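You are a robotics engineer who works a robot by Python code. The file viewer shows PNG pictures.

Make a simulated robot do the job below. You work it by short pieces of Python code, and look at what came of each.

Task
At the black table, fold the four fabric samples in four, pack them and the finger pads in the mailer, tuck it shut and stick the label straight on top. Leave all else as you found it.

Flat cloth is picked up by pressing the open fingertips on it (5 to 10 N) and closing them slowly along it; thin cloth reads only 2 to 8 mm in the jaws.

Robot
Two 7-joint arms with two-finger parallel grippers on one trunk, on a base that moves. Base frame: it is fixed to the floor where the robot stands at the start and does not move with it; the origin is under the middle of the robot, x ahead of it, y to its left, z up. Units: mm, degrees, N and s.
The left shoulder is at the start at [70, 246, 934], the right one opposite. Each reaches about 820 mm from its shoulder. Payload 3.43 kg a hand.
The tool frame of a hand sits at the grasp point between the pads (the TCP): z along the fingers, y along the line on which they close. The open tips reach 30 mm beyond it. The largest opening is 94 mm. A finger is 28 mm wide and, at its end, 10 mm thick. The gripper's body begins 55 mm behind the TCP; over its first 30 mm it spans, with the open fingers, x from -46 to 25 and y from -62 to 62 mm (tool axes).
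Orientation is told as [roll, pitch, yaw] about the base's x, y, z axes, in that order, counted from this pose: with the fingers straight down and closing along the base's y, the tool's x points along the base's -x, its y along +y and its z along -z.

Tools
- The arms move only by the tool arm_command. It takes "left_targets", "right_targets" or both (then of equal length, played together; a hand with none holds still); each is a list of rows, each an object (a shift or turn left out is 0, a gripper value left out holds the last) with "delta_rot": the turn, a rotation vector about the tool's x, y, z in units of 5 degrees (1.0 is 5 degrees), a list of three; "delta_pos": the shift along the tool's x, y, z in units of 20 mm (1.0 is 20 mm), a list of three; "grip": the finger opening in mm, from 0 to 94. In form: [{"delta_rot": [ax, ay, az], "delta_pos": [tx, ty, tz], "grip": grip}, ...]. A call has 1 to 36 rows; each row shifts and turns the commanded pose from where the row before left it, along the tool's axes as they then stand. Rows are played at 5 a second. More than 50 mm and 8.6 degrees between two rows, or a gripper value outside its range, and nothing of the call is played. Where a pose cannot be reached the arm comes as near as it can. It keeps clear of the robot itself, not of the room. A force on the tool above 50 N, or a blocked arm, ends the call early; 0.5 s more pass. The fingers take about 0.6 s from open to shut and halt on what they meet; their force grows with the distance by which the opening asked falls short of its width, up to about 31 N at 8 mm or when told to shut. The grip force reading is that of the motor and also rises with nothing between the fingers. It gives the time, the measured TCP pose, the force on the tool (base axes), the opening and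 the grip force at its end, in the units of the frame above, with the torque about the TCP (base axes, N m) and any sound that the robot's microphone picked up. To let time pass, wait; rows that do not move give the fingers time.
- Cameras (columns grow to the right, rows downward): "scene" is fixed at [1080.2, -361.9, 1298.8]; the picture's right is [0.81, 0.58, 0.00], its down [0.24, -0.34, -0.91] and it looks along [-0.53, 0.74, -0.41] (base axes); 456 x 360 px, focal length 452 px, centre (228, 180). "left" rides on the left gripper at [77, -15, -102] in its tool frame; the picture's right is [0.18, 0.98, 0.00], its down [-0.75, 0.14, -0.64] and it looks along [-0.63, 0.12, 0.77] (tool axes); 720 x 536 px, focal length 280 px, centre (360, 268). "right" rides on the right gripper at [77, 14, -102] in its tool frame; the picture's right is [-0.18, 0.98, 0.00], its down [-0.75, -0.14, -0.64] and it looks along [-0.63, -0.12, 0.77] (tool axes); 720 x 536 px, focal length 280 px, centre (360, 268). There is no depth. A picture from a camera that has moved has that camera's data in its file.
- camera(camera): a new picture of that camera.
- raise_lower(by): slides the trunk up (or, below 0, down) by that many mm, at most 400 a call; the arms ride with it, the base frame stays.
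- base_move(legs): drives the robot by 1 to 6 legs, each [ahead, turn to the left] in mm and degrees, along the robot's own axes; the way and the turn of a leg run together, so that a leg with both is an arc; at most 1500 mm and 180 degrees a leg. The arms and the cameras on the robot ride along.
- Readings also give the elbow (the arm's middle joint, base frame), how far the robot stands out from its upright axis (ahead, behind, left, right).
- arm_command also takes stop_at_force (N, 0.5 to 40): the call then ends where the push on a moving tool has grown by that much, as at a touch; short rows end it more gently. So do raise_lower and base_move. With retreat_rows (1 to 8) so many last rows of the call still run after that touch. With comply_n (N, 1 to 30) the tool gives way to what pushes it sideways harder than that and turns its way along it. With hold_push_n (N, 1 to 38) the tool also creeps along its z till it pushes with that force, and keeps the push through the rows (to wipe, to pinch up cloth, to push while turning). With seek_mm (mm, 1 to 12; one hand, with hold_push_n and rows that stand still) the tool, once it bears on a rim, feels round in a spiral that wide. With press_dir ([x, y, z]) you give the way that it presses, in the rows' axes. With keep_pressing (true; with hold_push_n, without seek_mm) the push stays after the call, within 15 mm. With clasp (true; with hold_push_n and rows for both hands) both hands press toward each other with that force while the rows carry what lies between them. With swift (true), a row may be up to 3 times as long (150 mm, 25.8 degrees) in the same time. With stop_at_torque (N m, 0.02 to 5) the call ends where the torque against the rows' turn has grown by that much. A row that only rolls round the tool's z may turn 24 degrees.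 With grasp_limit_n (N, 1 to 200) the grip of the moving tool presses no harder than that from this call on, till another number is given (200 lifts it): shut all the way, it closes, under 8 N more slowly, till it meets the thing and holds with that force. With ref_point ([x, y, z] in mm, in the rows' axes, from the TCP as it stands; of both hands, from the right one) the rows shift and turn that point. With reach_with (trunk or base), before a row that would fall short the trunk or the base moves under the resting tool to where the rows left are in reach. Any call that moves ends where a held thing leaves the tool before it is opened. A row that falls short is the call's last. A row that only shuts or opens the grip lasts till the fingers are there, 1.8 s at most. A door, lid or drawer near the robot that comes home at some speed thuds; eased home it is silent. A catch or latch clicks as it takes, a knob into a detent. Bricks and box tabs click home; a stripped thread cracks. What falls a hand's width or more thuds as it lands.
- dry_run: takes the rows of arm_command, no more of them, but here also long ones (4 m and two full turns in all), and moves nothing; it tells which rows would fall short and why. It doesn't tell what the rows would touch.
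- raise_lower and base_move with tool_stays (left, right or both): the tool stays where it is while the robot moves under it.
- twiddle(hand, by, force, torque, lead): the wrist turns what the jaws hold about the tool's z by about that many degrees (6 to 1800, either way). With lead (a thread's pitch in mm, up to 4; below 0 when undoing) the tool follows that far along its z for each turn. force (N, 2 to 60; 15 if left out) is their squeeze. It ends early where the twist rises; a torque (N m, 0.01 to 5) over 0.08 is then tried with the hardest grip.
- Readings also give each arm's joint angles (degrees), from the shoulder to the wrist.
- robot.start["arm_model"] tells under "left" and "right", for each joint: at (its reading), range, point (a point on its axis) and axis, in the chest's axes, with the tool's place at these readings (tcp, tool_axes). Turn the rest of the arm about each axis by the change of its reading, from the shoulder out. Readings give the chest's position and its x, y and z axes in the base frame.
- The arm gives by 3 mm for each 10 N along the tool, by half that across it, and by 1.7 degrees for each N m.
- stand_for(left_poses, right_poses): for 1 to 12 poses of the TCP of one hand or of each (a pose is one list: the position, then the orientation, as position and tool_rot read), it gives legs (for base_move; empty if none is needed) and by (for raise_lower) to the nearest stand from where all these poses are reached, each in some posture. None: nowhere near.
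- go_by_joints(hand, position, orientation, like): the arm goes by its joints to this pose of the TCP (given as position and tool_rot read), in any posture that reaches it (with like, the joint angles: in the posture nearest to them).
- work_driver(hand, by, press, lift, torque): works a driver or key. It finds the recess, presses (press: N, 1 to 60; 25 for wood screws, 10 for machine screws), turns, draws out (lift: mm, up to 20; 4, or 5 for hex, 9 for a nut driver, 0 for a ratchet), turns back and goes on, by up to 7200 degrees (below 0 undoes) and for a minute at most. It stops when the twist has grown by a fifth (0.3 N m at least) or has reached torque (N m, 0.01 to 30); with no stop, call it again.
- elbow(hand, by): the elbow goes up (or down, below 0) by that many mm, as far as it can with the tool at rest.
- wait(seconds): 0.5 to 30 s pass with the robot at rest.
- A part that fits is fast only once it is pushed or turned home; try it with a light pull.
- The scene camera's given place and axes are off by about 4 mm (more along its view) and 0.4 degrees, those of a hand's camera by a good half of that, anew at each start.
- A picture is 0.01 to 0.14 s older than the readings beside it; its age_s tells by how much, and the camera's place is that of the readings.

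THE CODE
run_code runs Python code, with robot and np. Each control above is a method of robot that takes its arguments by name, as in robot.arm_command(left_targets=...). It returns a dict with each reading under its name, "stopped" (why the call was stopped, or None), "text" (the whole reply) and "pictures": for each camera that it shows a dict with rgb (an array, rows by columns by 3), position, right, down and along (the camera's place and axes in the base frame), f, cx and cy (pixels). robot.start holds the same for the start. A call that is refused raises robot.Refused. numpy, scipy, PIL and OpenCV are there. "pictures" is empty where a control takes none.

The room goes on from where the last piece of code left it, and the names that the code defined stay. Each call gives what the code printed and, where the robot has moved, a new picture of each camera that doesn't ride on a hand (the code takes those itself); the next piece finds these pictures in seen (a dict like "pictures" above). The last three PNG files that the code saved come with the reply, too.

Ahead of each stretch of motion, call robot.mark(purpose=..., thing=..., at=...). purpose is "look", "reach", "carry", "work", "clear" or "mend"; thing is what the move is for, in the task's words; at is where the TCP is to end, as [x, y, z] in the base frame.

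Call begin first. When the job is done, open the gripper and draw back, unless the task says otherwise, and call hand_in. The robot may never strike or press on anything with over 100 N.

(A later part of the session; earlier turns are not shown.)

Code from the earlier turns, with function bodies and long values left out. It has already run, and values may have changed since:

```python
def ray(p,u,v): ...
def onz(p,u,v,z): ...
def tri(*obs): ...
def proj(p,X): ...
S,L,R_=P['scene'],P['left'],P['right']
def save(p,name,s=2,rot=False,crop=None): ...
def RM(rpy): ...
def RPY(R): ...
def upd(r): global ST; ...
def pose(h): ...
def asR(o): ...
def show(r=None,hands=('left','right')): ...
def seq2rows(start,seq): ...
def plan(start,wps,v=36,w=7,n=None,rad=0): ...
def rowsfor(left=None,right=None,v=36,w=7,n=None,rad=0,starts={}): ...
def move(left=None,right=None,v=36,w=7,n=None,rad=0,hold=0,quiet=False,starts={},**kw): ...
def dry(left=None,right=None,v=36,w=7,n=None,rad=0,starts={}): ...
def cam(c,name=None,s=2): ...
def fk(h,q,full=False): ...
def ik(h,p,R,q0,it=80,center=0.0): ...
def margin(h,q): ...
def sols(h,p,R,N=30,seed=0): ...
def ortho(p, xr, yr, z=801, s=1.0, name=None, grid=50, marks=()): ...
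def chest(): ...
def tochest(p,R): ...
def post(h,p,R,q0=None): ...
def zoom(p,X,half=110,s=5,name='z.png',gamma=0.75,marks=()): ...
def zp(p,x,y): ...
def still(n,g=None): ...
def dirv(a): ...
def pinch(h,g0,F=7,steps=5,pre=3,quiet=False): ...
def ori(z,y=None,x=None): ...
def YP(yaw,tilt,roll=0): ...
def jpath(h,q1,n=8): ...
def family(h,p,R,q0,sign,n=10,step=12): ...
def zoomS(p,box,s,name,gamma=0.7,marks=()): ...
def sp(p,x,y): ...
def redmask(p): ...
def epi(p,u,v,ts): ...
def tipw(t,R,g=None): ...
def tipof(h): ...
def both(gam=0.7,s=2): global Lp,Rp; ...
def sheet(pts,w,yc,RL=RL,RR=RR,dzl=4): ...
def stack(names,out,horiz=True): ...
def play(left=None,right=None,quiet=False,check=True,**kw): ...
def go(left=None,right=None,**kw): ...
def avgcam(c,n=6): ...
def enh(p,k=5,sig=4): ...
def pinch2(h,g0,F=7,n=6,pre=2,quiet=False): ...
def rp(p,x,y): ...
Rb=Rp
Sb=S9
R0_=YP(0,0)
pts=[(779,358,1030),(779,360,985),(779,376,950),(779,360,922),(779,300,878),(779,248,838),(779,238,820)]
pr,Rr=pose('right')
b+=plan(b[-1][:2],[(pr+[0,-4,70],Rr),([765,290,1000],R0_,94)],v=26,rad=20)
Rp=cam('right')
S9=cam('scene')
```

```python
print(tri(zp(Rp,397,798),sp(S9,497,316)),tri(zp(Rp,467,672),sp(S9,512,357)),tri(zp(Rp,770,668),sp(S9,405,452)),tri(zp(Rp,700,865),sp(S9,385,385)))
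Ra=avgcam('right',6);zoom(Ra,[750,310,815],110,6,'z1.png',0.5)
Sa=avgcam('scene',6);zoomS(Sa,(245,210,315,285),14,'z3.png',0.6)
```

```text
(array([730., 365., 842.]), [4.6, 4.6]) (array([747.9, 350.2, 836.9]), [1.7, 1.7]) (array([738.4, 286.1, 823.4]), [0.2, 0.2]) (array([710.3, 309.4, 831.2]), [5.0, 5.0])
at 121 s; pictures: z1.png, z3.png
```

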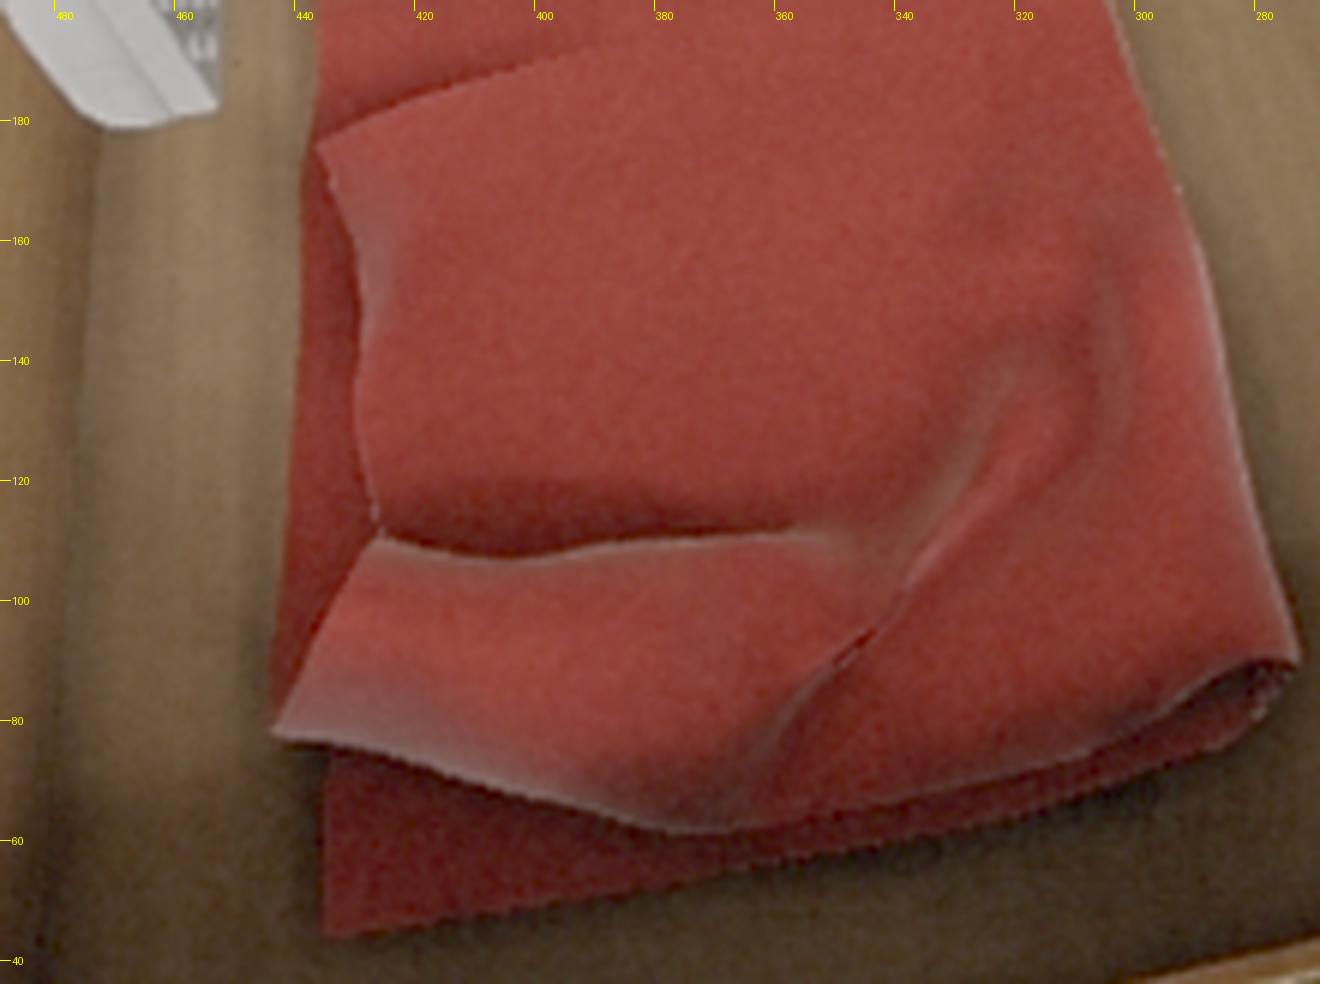

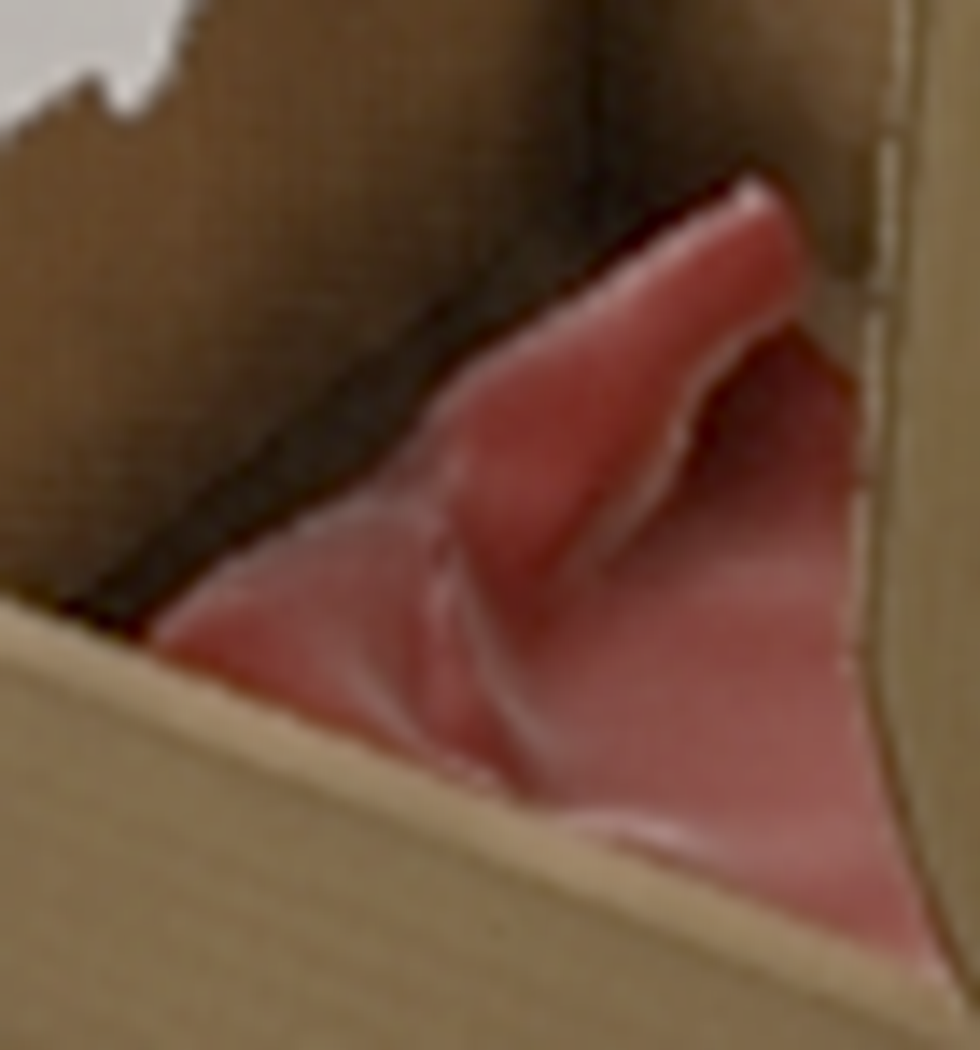

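```python
robot.mark(purpose='work',thing='smooth the red fabric sample flat',at=[714,338,843])
go(right=[tipw([790,336,900],R0_,16),tipw([790,338,816],R0_,16),tipw([745,338,815],R0_,16),tipw([714,338,811],R0_,16)],v=20,rad=10,hold=1)
robot.mark(purpose='clear',thing='red fabric sample',at=[765,320,1000])
go(right=[tipw([714,338,880],R0_,16),([765,320,1000],R0_,60)],v=28,rad=20,quiet=True)
Rp=cam('right');zoom(Rp,[780,300,810],170,4,'z1.png',0.7)
ortho(Rp,(660,900),(130,430),806,3.5,'o.png')
S9=cam('scene');zoomS(S9,(200,160,400,340),5,'z3.png')
```

```text
t 124.5 stopped: None base [349.3, 676.0, -0.1] chest [349.8, 679.2, 1185.4]
  right [714.8, 338.6, 841.3] [-0.1, -0.1, 0.0] F [0.3, -0.1, 0.0] T [0.01, 0.03, 0.01] w 16.3 gf 0.1 J [83.2, 83.6, 68.7, 124.2, -84.8, -79.9, 66.7] el [474.0, 148.0, 1168.0]
  >> right joints allow a turn about the tool's z of: [100.0, -230.0]
at 126 s; pictures: scene, z1.png, o.png, z3.png
```

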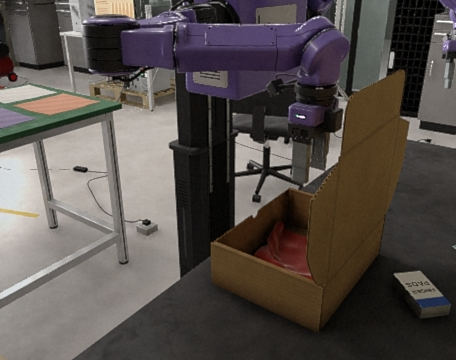

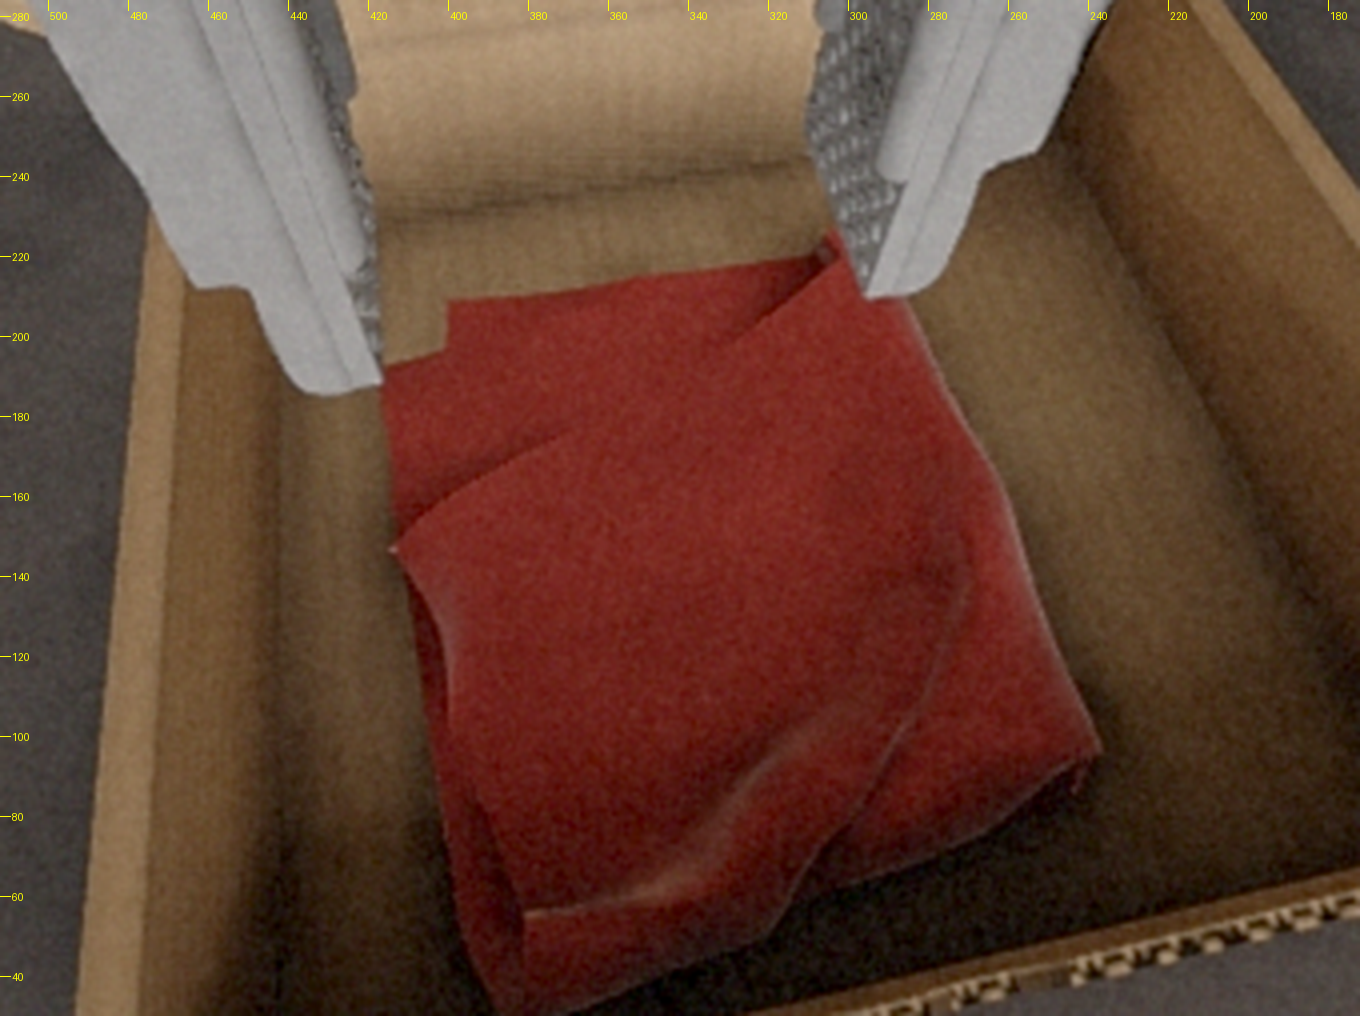

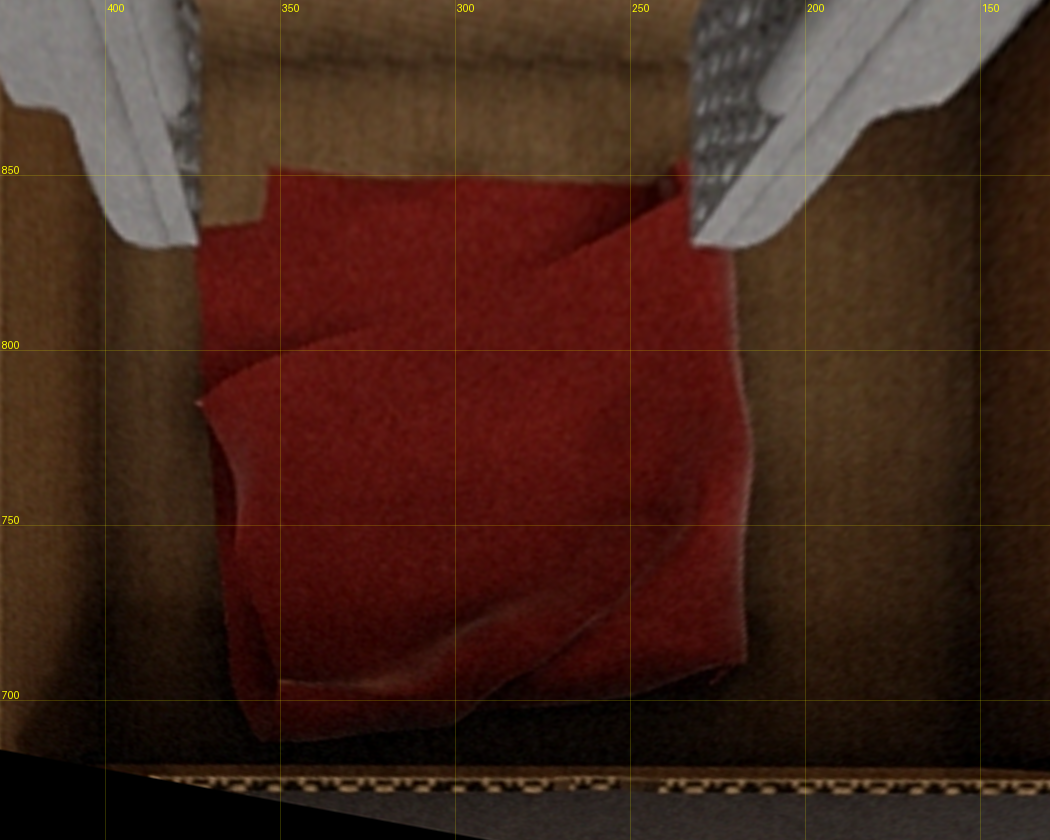

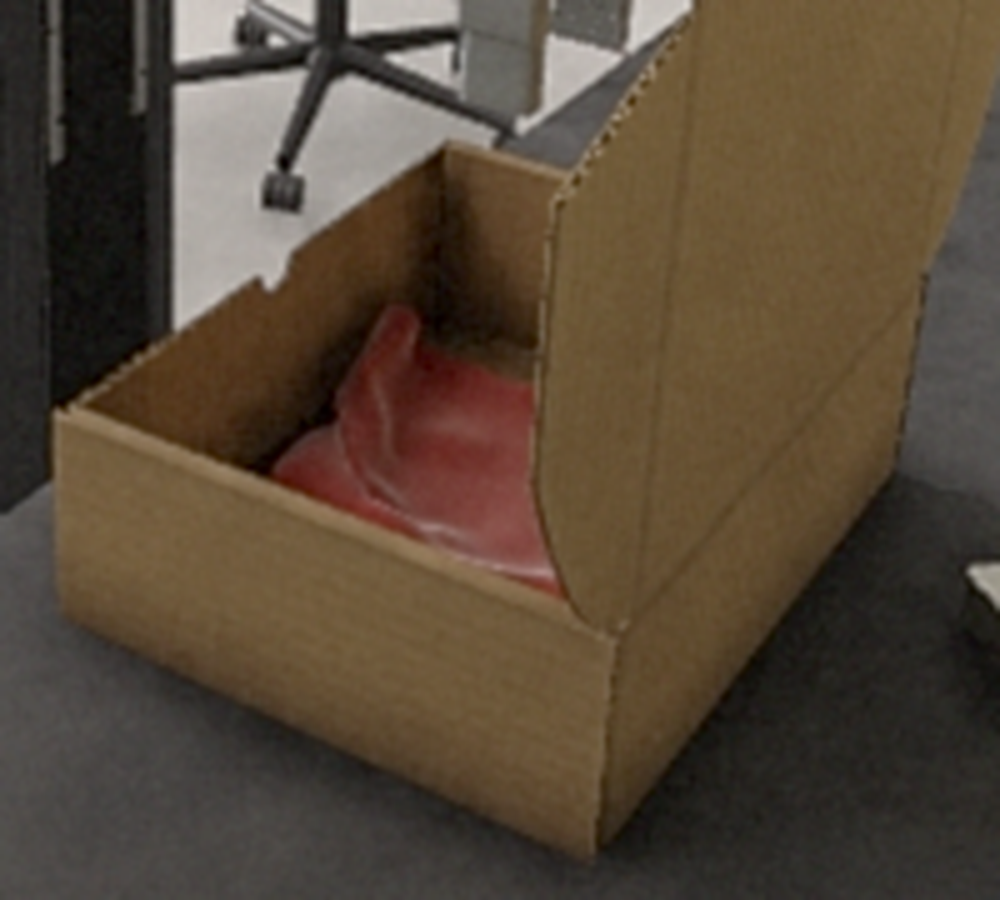

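```python
Rq=Rp
robot.mark(purpose='mend',thing='top corner of the red fabric sample',at=[778,362,845])
go(right=[tipw([776,360,868],YP(-25,0),36)],v=25,quiet=True)
Rp=avgcam('right',4);zoom(Rp,[780,345,810],130,5,'z1.png',0.55)
```

```text
at 128 s; pictures: scene, z1.png
```

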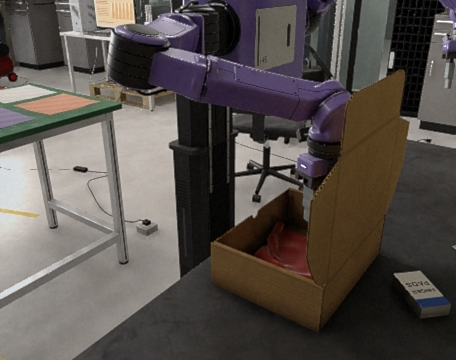

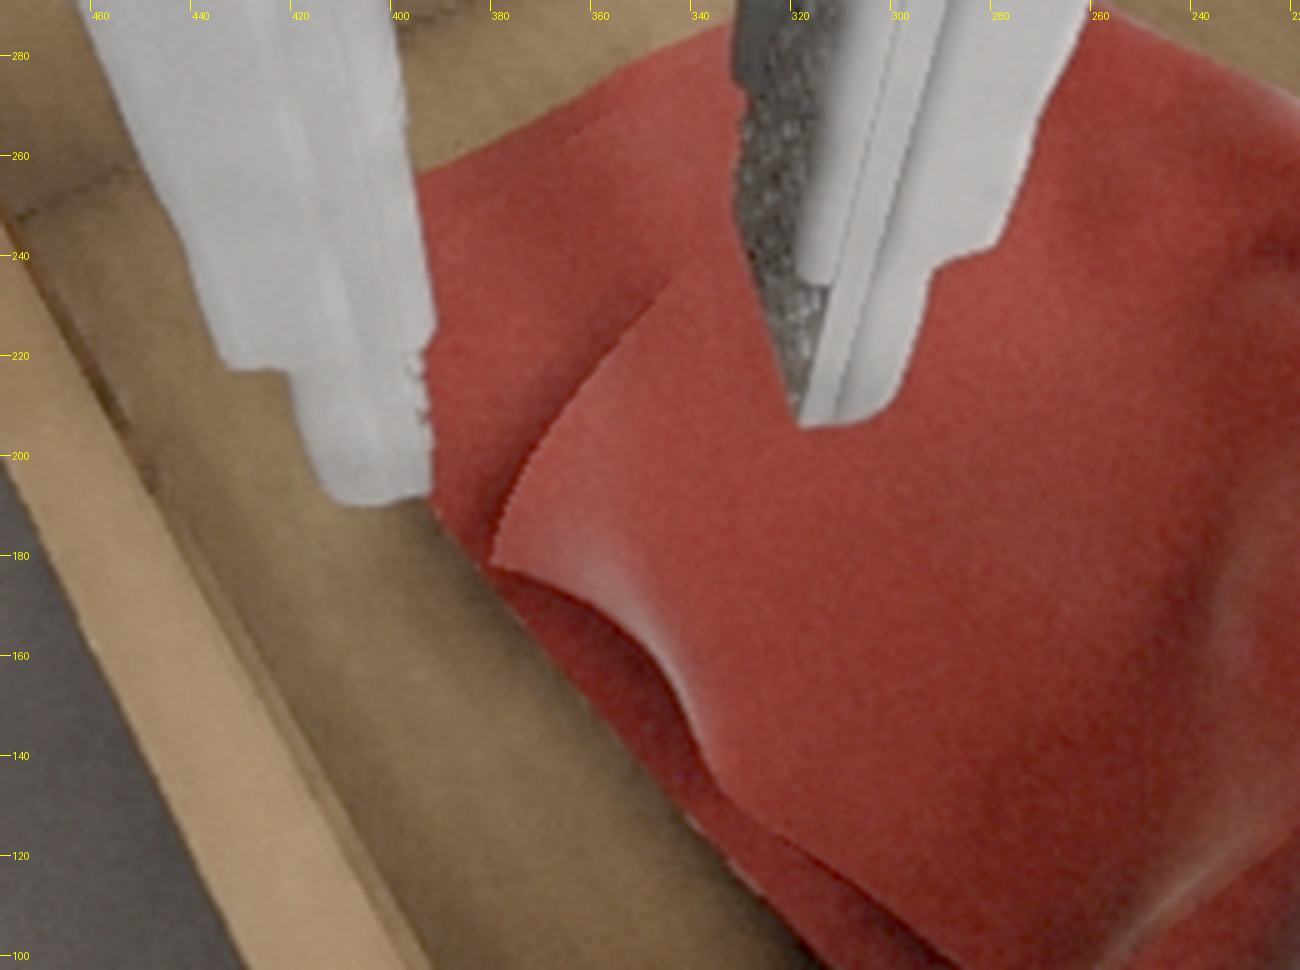

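```python
print(tri(zp(Rp,493,565),zp(Rq,392,549)))
print(onz(*zp(Rp,493,565),815),onz(*zp(Rq,392,549),815),onz(*zp(Rp,493,565),830),onz(*zp(Rq,392,549),830))
print(onz(*zp(Rp,430,505),806),onz(*zp(Rp,700,825),806),onz(*zp(Rp,670,282),810),onz(*zp(Rp,725,795),812))
```

```text
(array([780.6, 371.8, 818.4]), [0.4, 0.4])
[781.4 371.1 815. ] [782.2 372.3 815. ] [775.8 373.8 830. ] [777.3 370.3 830. ]
[797.6 372.  806. ] [741.4 366.8 806. ] [805.7 321.8 810. ] [741.3 363.3 812. ]
at 128 s; pictures: none, as the robot has not moved
```

```python
Rm=YP(-10,0)
go(right=[tipw([773,361,840],Rm,29),tipw([773,361,810],Rm,29)],v=15,quiet=True)
r=upd(robot.arm_command(right_targets=[dict(delta_pos=[0,0,0],grip=0)]));show(r,['right'])
Rp=cam('right');zoom(Rp,[775,355,810],130,5,'z1.png',0.55)
```

```text
t 129.8 stopped: None base [349.3, 676.0, -0.1] chest [349.6, 679.2, 1183.0]
  right [772.9, 360.6, 840.1] [-0.3, 0.0, -10.1] F [0.0, 0.5, 0.3] T [-0.07, 0.0, 0.02] w 1.7 gf 31.0 J [84.8, 71.4, 69.8, 113.7, -79.5, -80.6, 77.8] el [534.0, 166.0, 1162.0]
  >> right joints allow a turn about the tool's z of: [90.0, -250.0]
at 130 s; pictures: scene, z1.png
```

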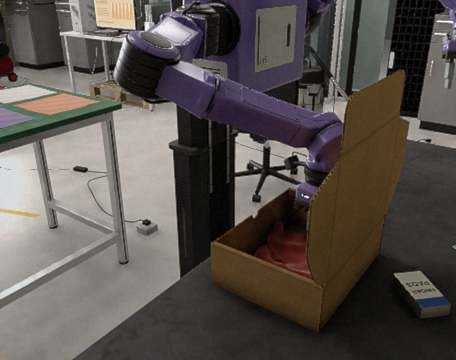

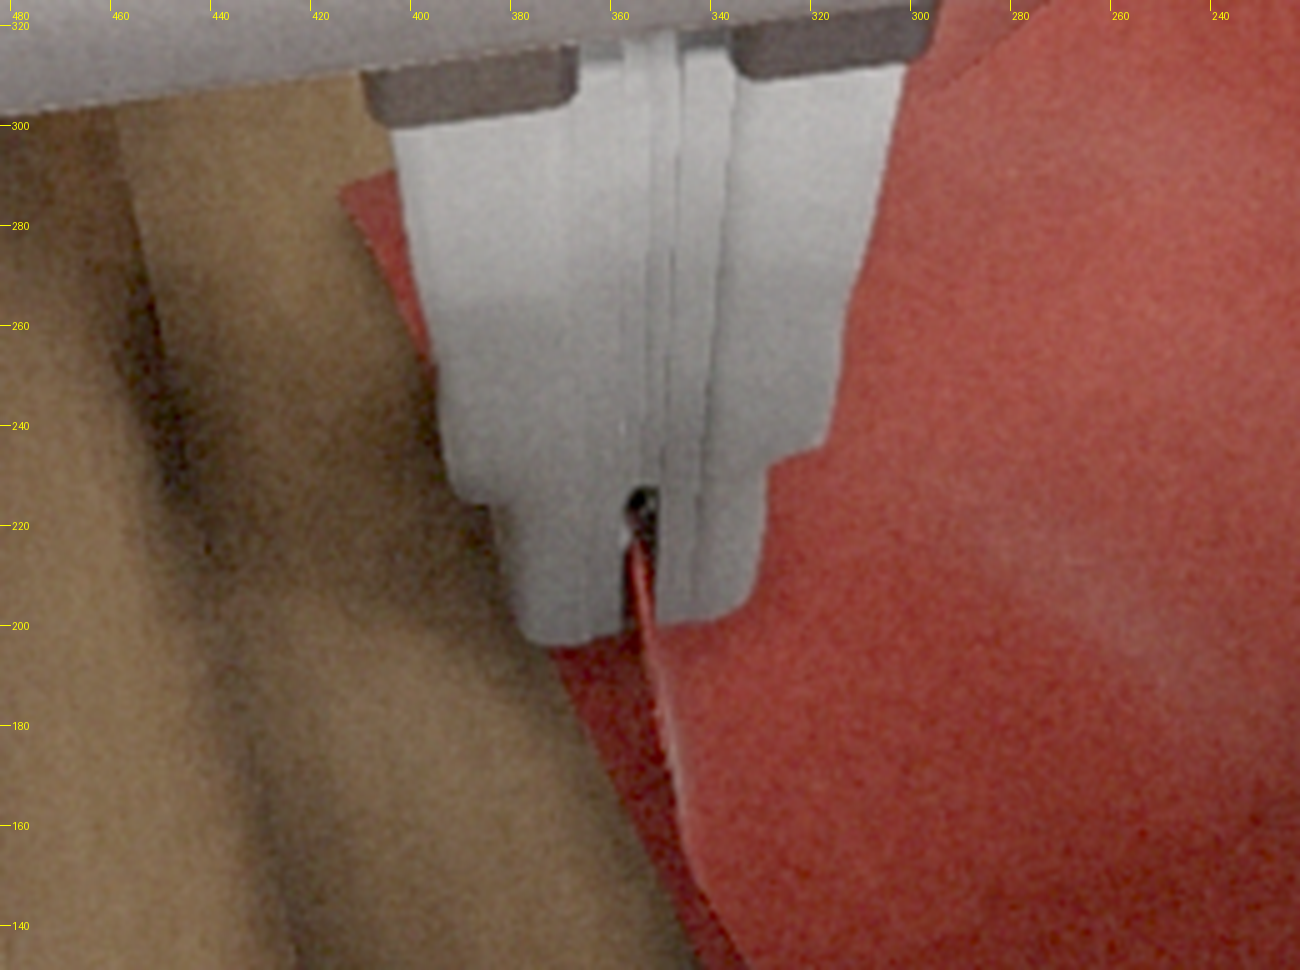

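```python
robot.mark(purpose='mend',thing='draw the top layer of the red fabric sample square',at=[822,356,846])
go(right=[tipw([790,360,820],YP(-6,0)),tipw([822,356,817],YP(0,0))],v=12,rad=8)
Rp=cam('right');save(Rp,'r.png',2,True)
S9=cam('scene');zoomS(S9,(200,160,400,340),5,'z3.png')
```

```text
t 131.3 stopped: None base [349.3, 676.0, -0.1] chest [349.7, 679.3, 1183.4]
  right [822.3, 356.6, 847.1] [0.0, 0.0, -0.2] F [-0.6, 0.0, -0.2] T [-0.02, -0.07, -0.03] w 1.7 gf 31.1 J [83.8, 65.1, 73.6, 103.0, -74.4, -82.0, 63.3] el [563.0, 181.0, 1159.0]
  >> right joints allow a turn about the tool's z of: [110.0, -230.0]
at 131 s; pictures: scene, r.png, z3.png
```

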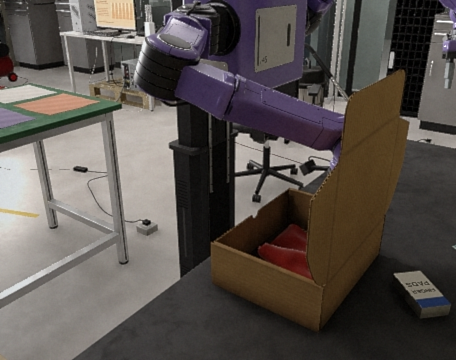

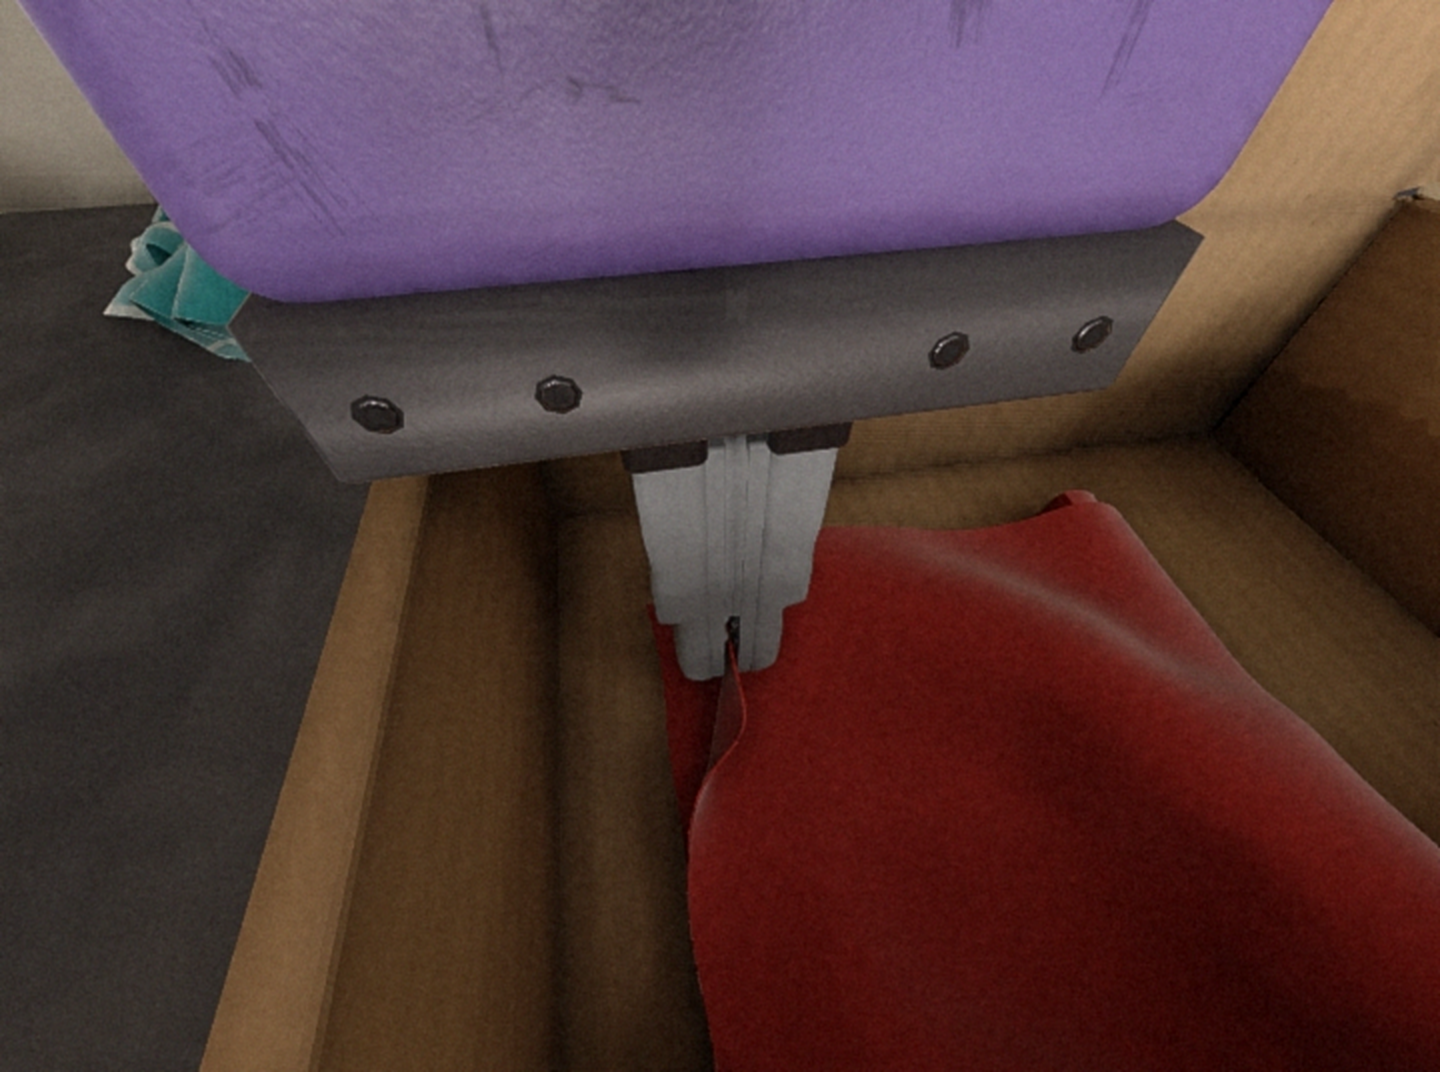

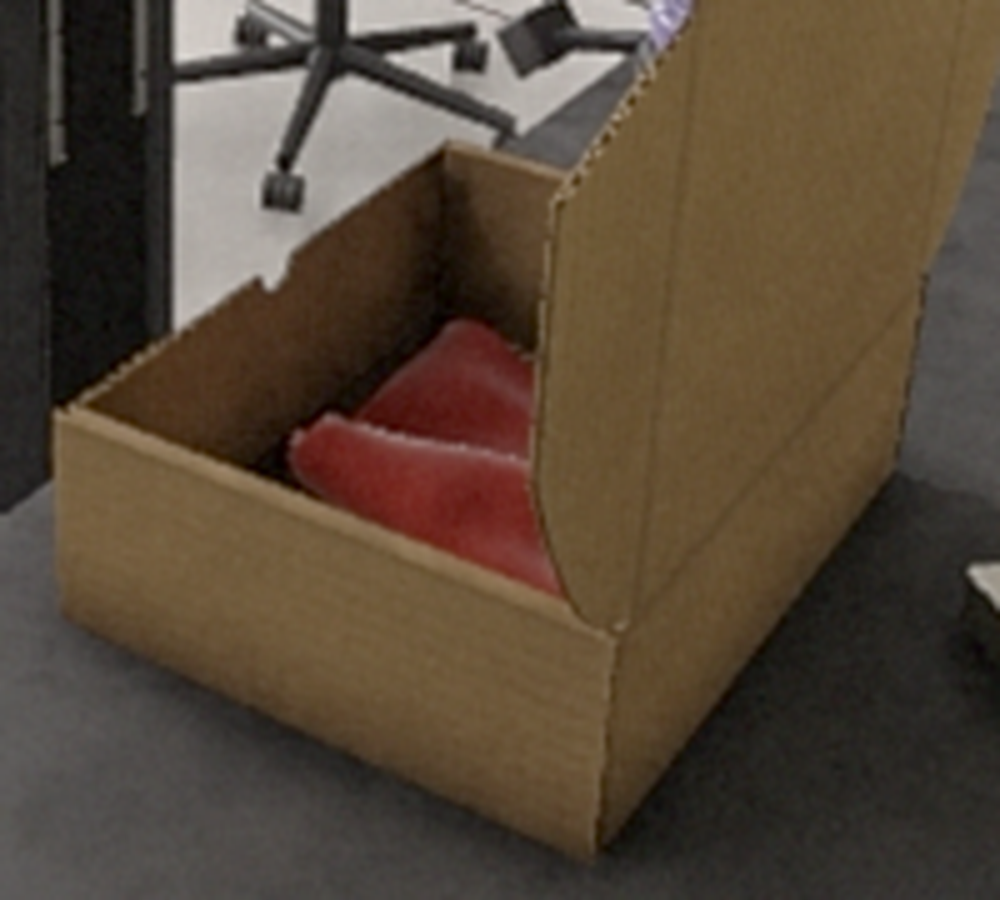

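```python
robot.mark(purpose='clear',thing='red fabric sample',at=[765,320,1000])
pr,Rr=pose('right')
b=[(pr+[0,0,-2],Rr,22),(pr+[0,3,6],Rr,24),(pr+[0,4,24],Rr,24)]
b+=plan(b[-1][:2],[(pr+[-8,0,70],Rr),([765,310,1000],R0_,80)],v=28,rad=20)
play(right=b,quiet=True)
Rp=avgcam('right',4);zoom(Rp,[780,300,810],170,4,'z1.png',0.55)
ortho(Rp,(660,900),(130,430),808,3.5,'o.png')
S9=avgcam('scene',3);zoomS(S9,(200,160,400,340),5,'z3.png')
```

```text
at 134 s; pictures: scene, z1.png, o.png, z3.png
```

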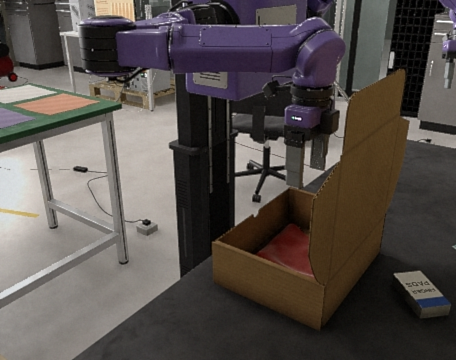

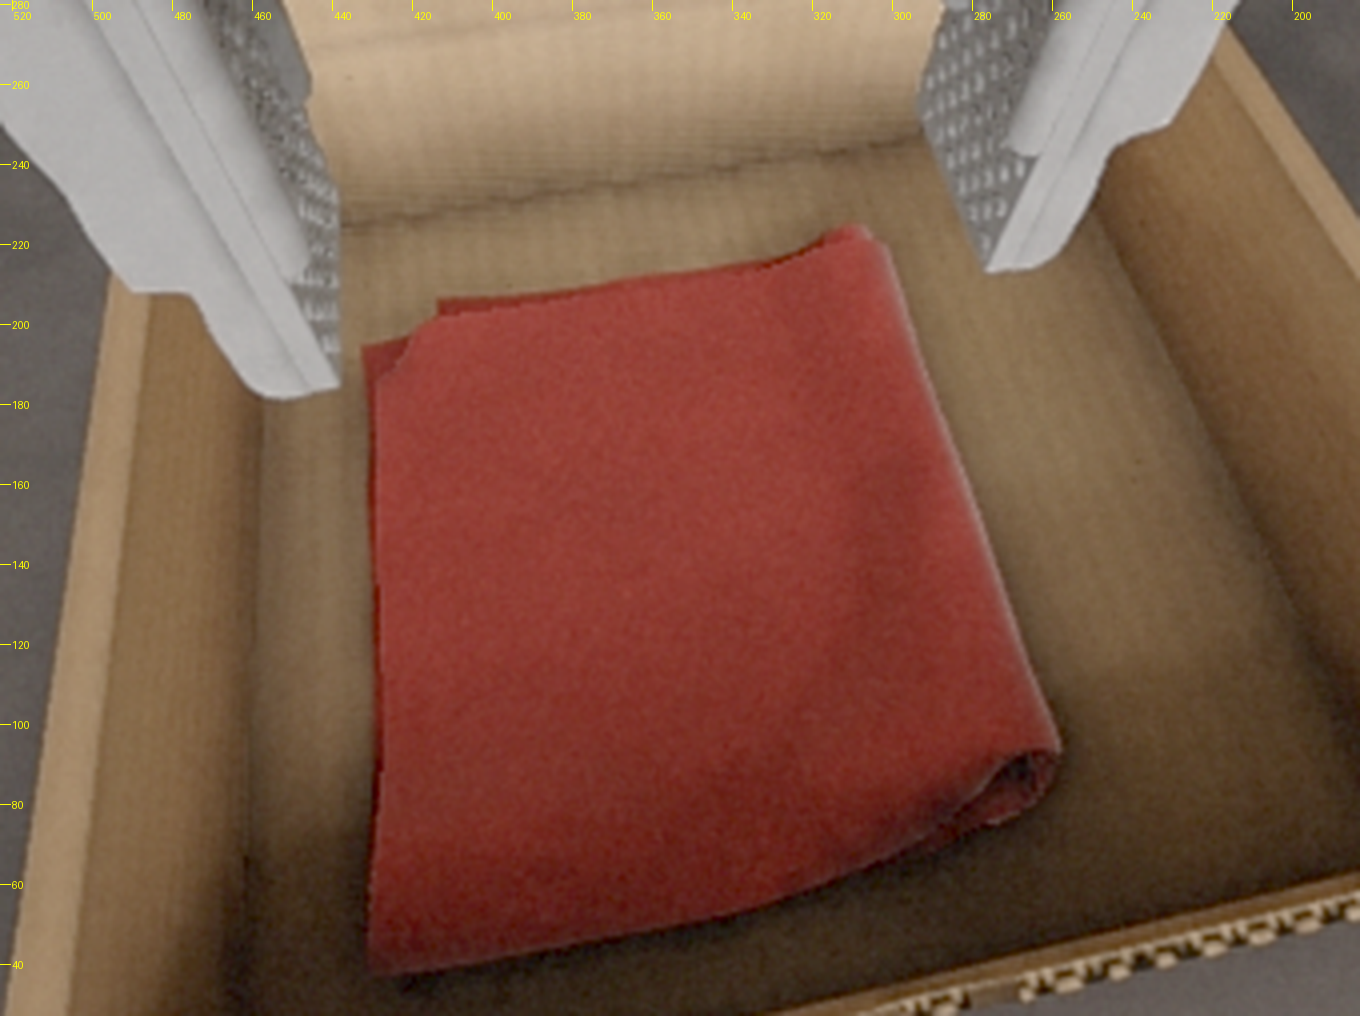

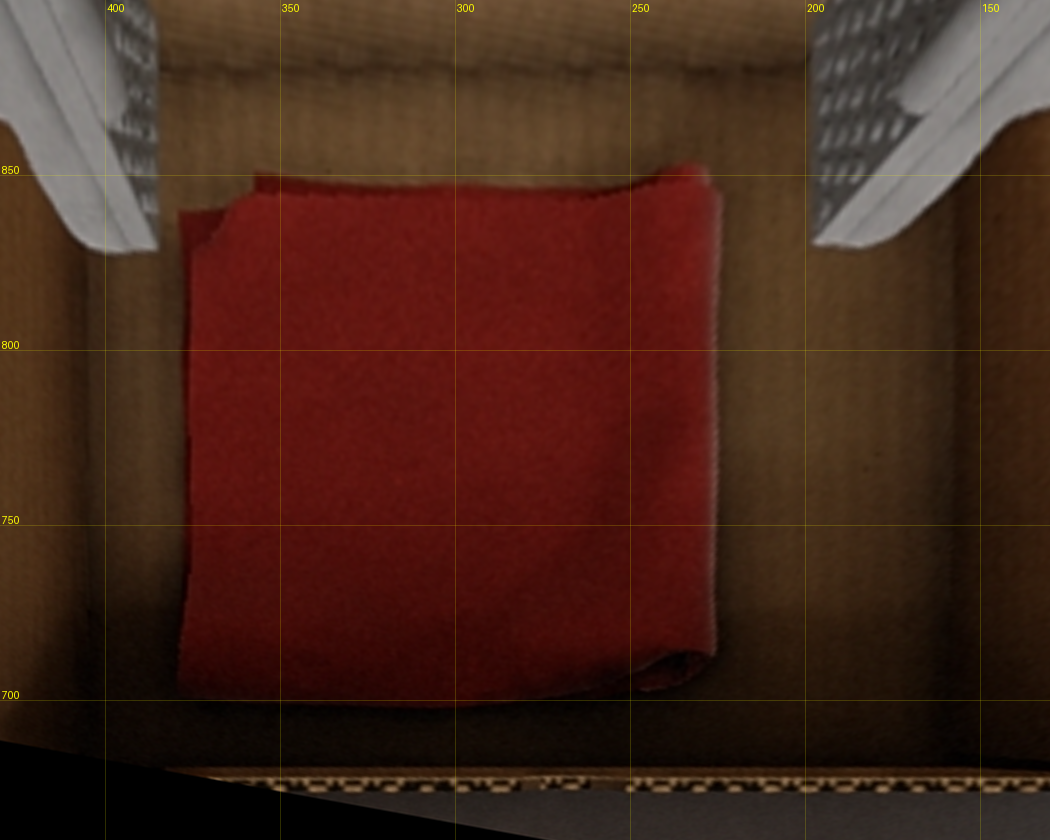

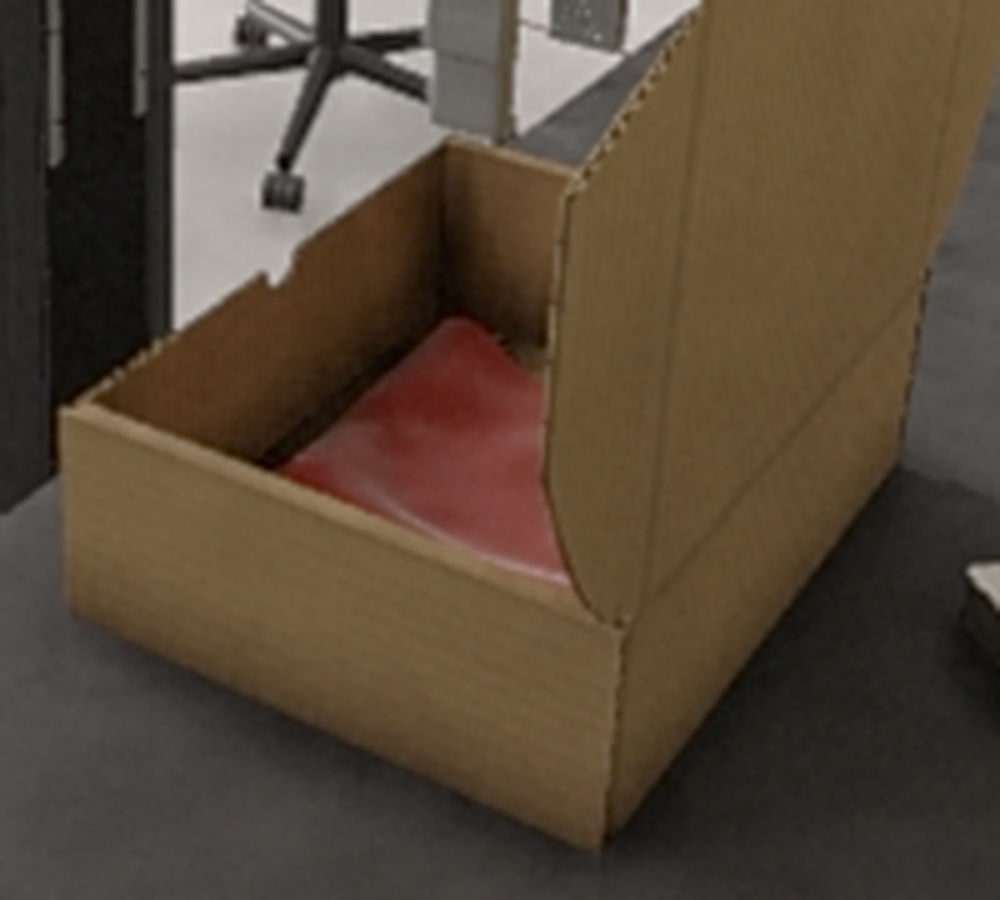

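```python
robot.mark(purpose='reach',thing='corner of the blue fabric sample',at=[925,1075,930])
go(left=[([925,1075,940],YP(0,5),60)],right=[([750,420,1060],YP(20,5),44),([770,640,1060],YP(60,40),44)],v=30,w=8,rad=40)
Lp=avgcam('left',4);zoom(Lp,[1020,1050,810],150,5,'z1.png',0.7);save(Lp,'l.png',2,True)
Rp=avgcam('right',4);save(Rp,'r.png',2,True)
```

```text
t 136.7 stopped: None base [349.3, 676.0, -0.1] chest [349.4, 679.2, 1183.3]
  left [925.0, 1074.3, 939.7] [-0.1, -4.8, 0.0] F [0.5, 0.4, 0.3] T [-0.08, 0.07, 0.03] w 59.8 gf 0.1 J [121.3, -5.9, -32.5, 81.1, 58.7, -57.5, -26.9] el [681.0, 910.0, 1313.0]
  right [770.4, 639.7, 1060.5] [0.3, -39.6, 59.5] F [-0.1, 0.4, -1.3] T [0.04, -0.08, -0.02] w 44.2 gf 0.0 J [90.9, 54.1, 93.7, 132.1, -82.7, -64.9, 39.8] el [611.1, 214.0, 1188.0]
  >> left joints allow a turn about the tool's z of: [210.0, -200.0]
  >> right joints allow a turn about the tool's z of: [130.0, -210.0]
at 137 s; pictures: scene, z1.png, l.png, r.png
```

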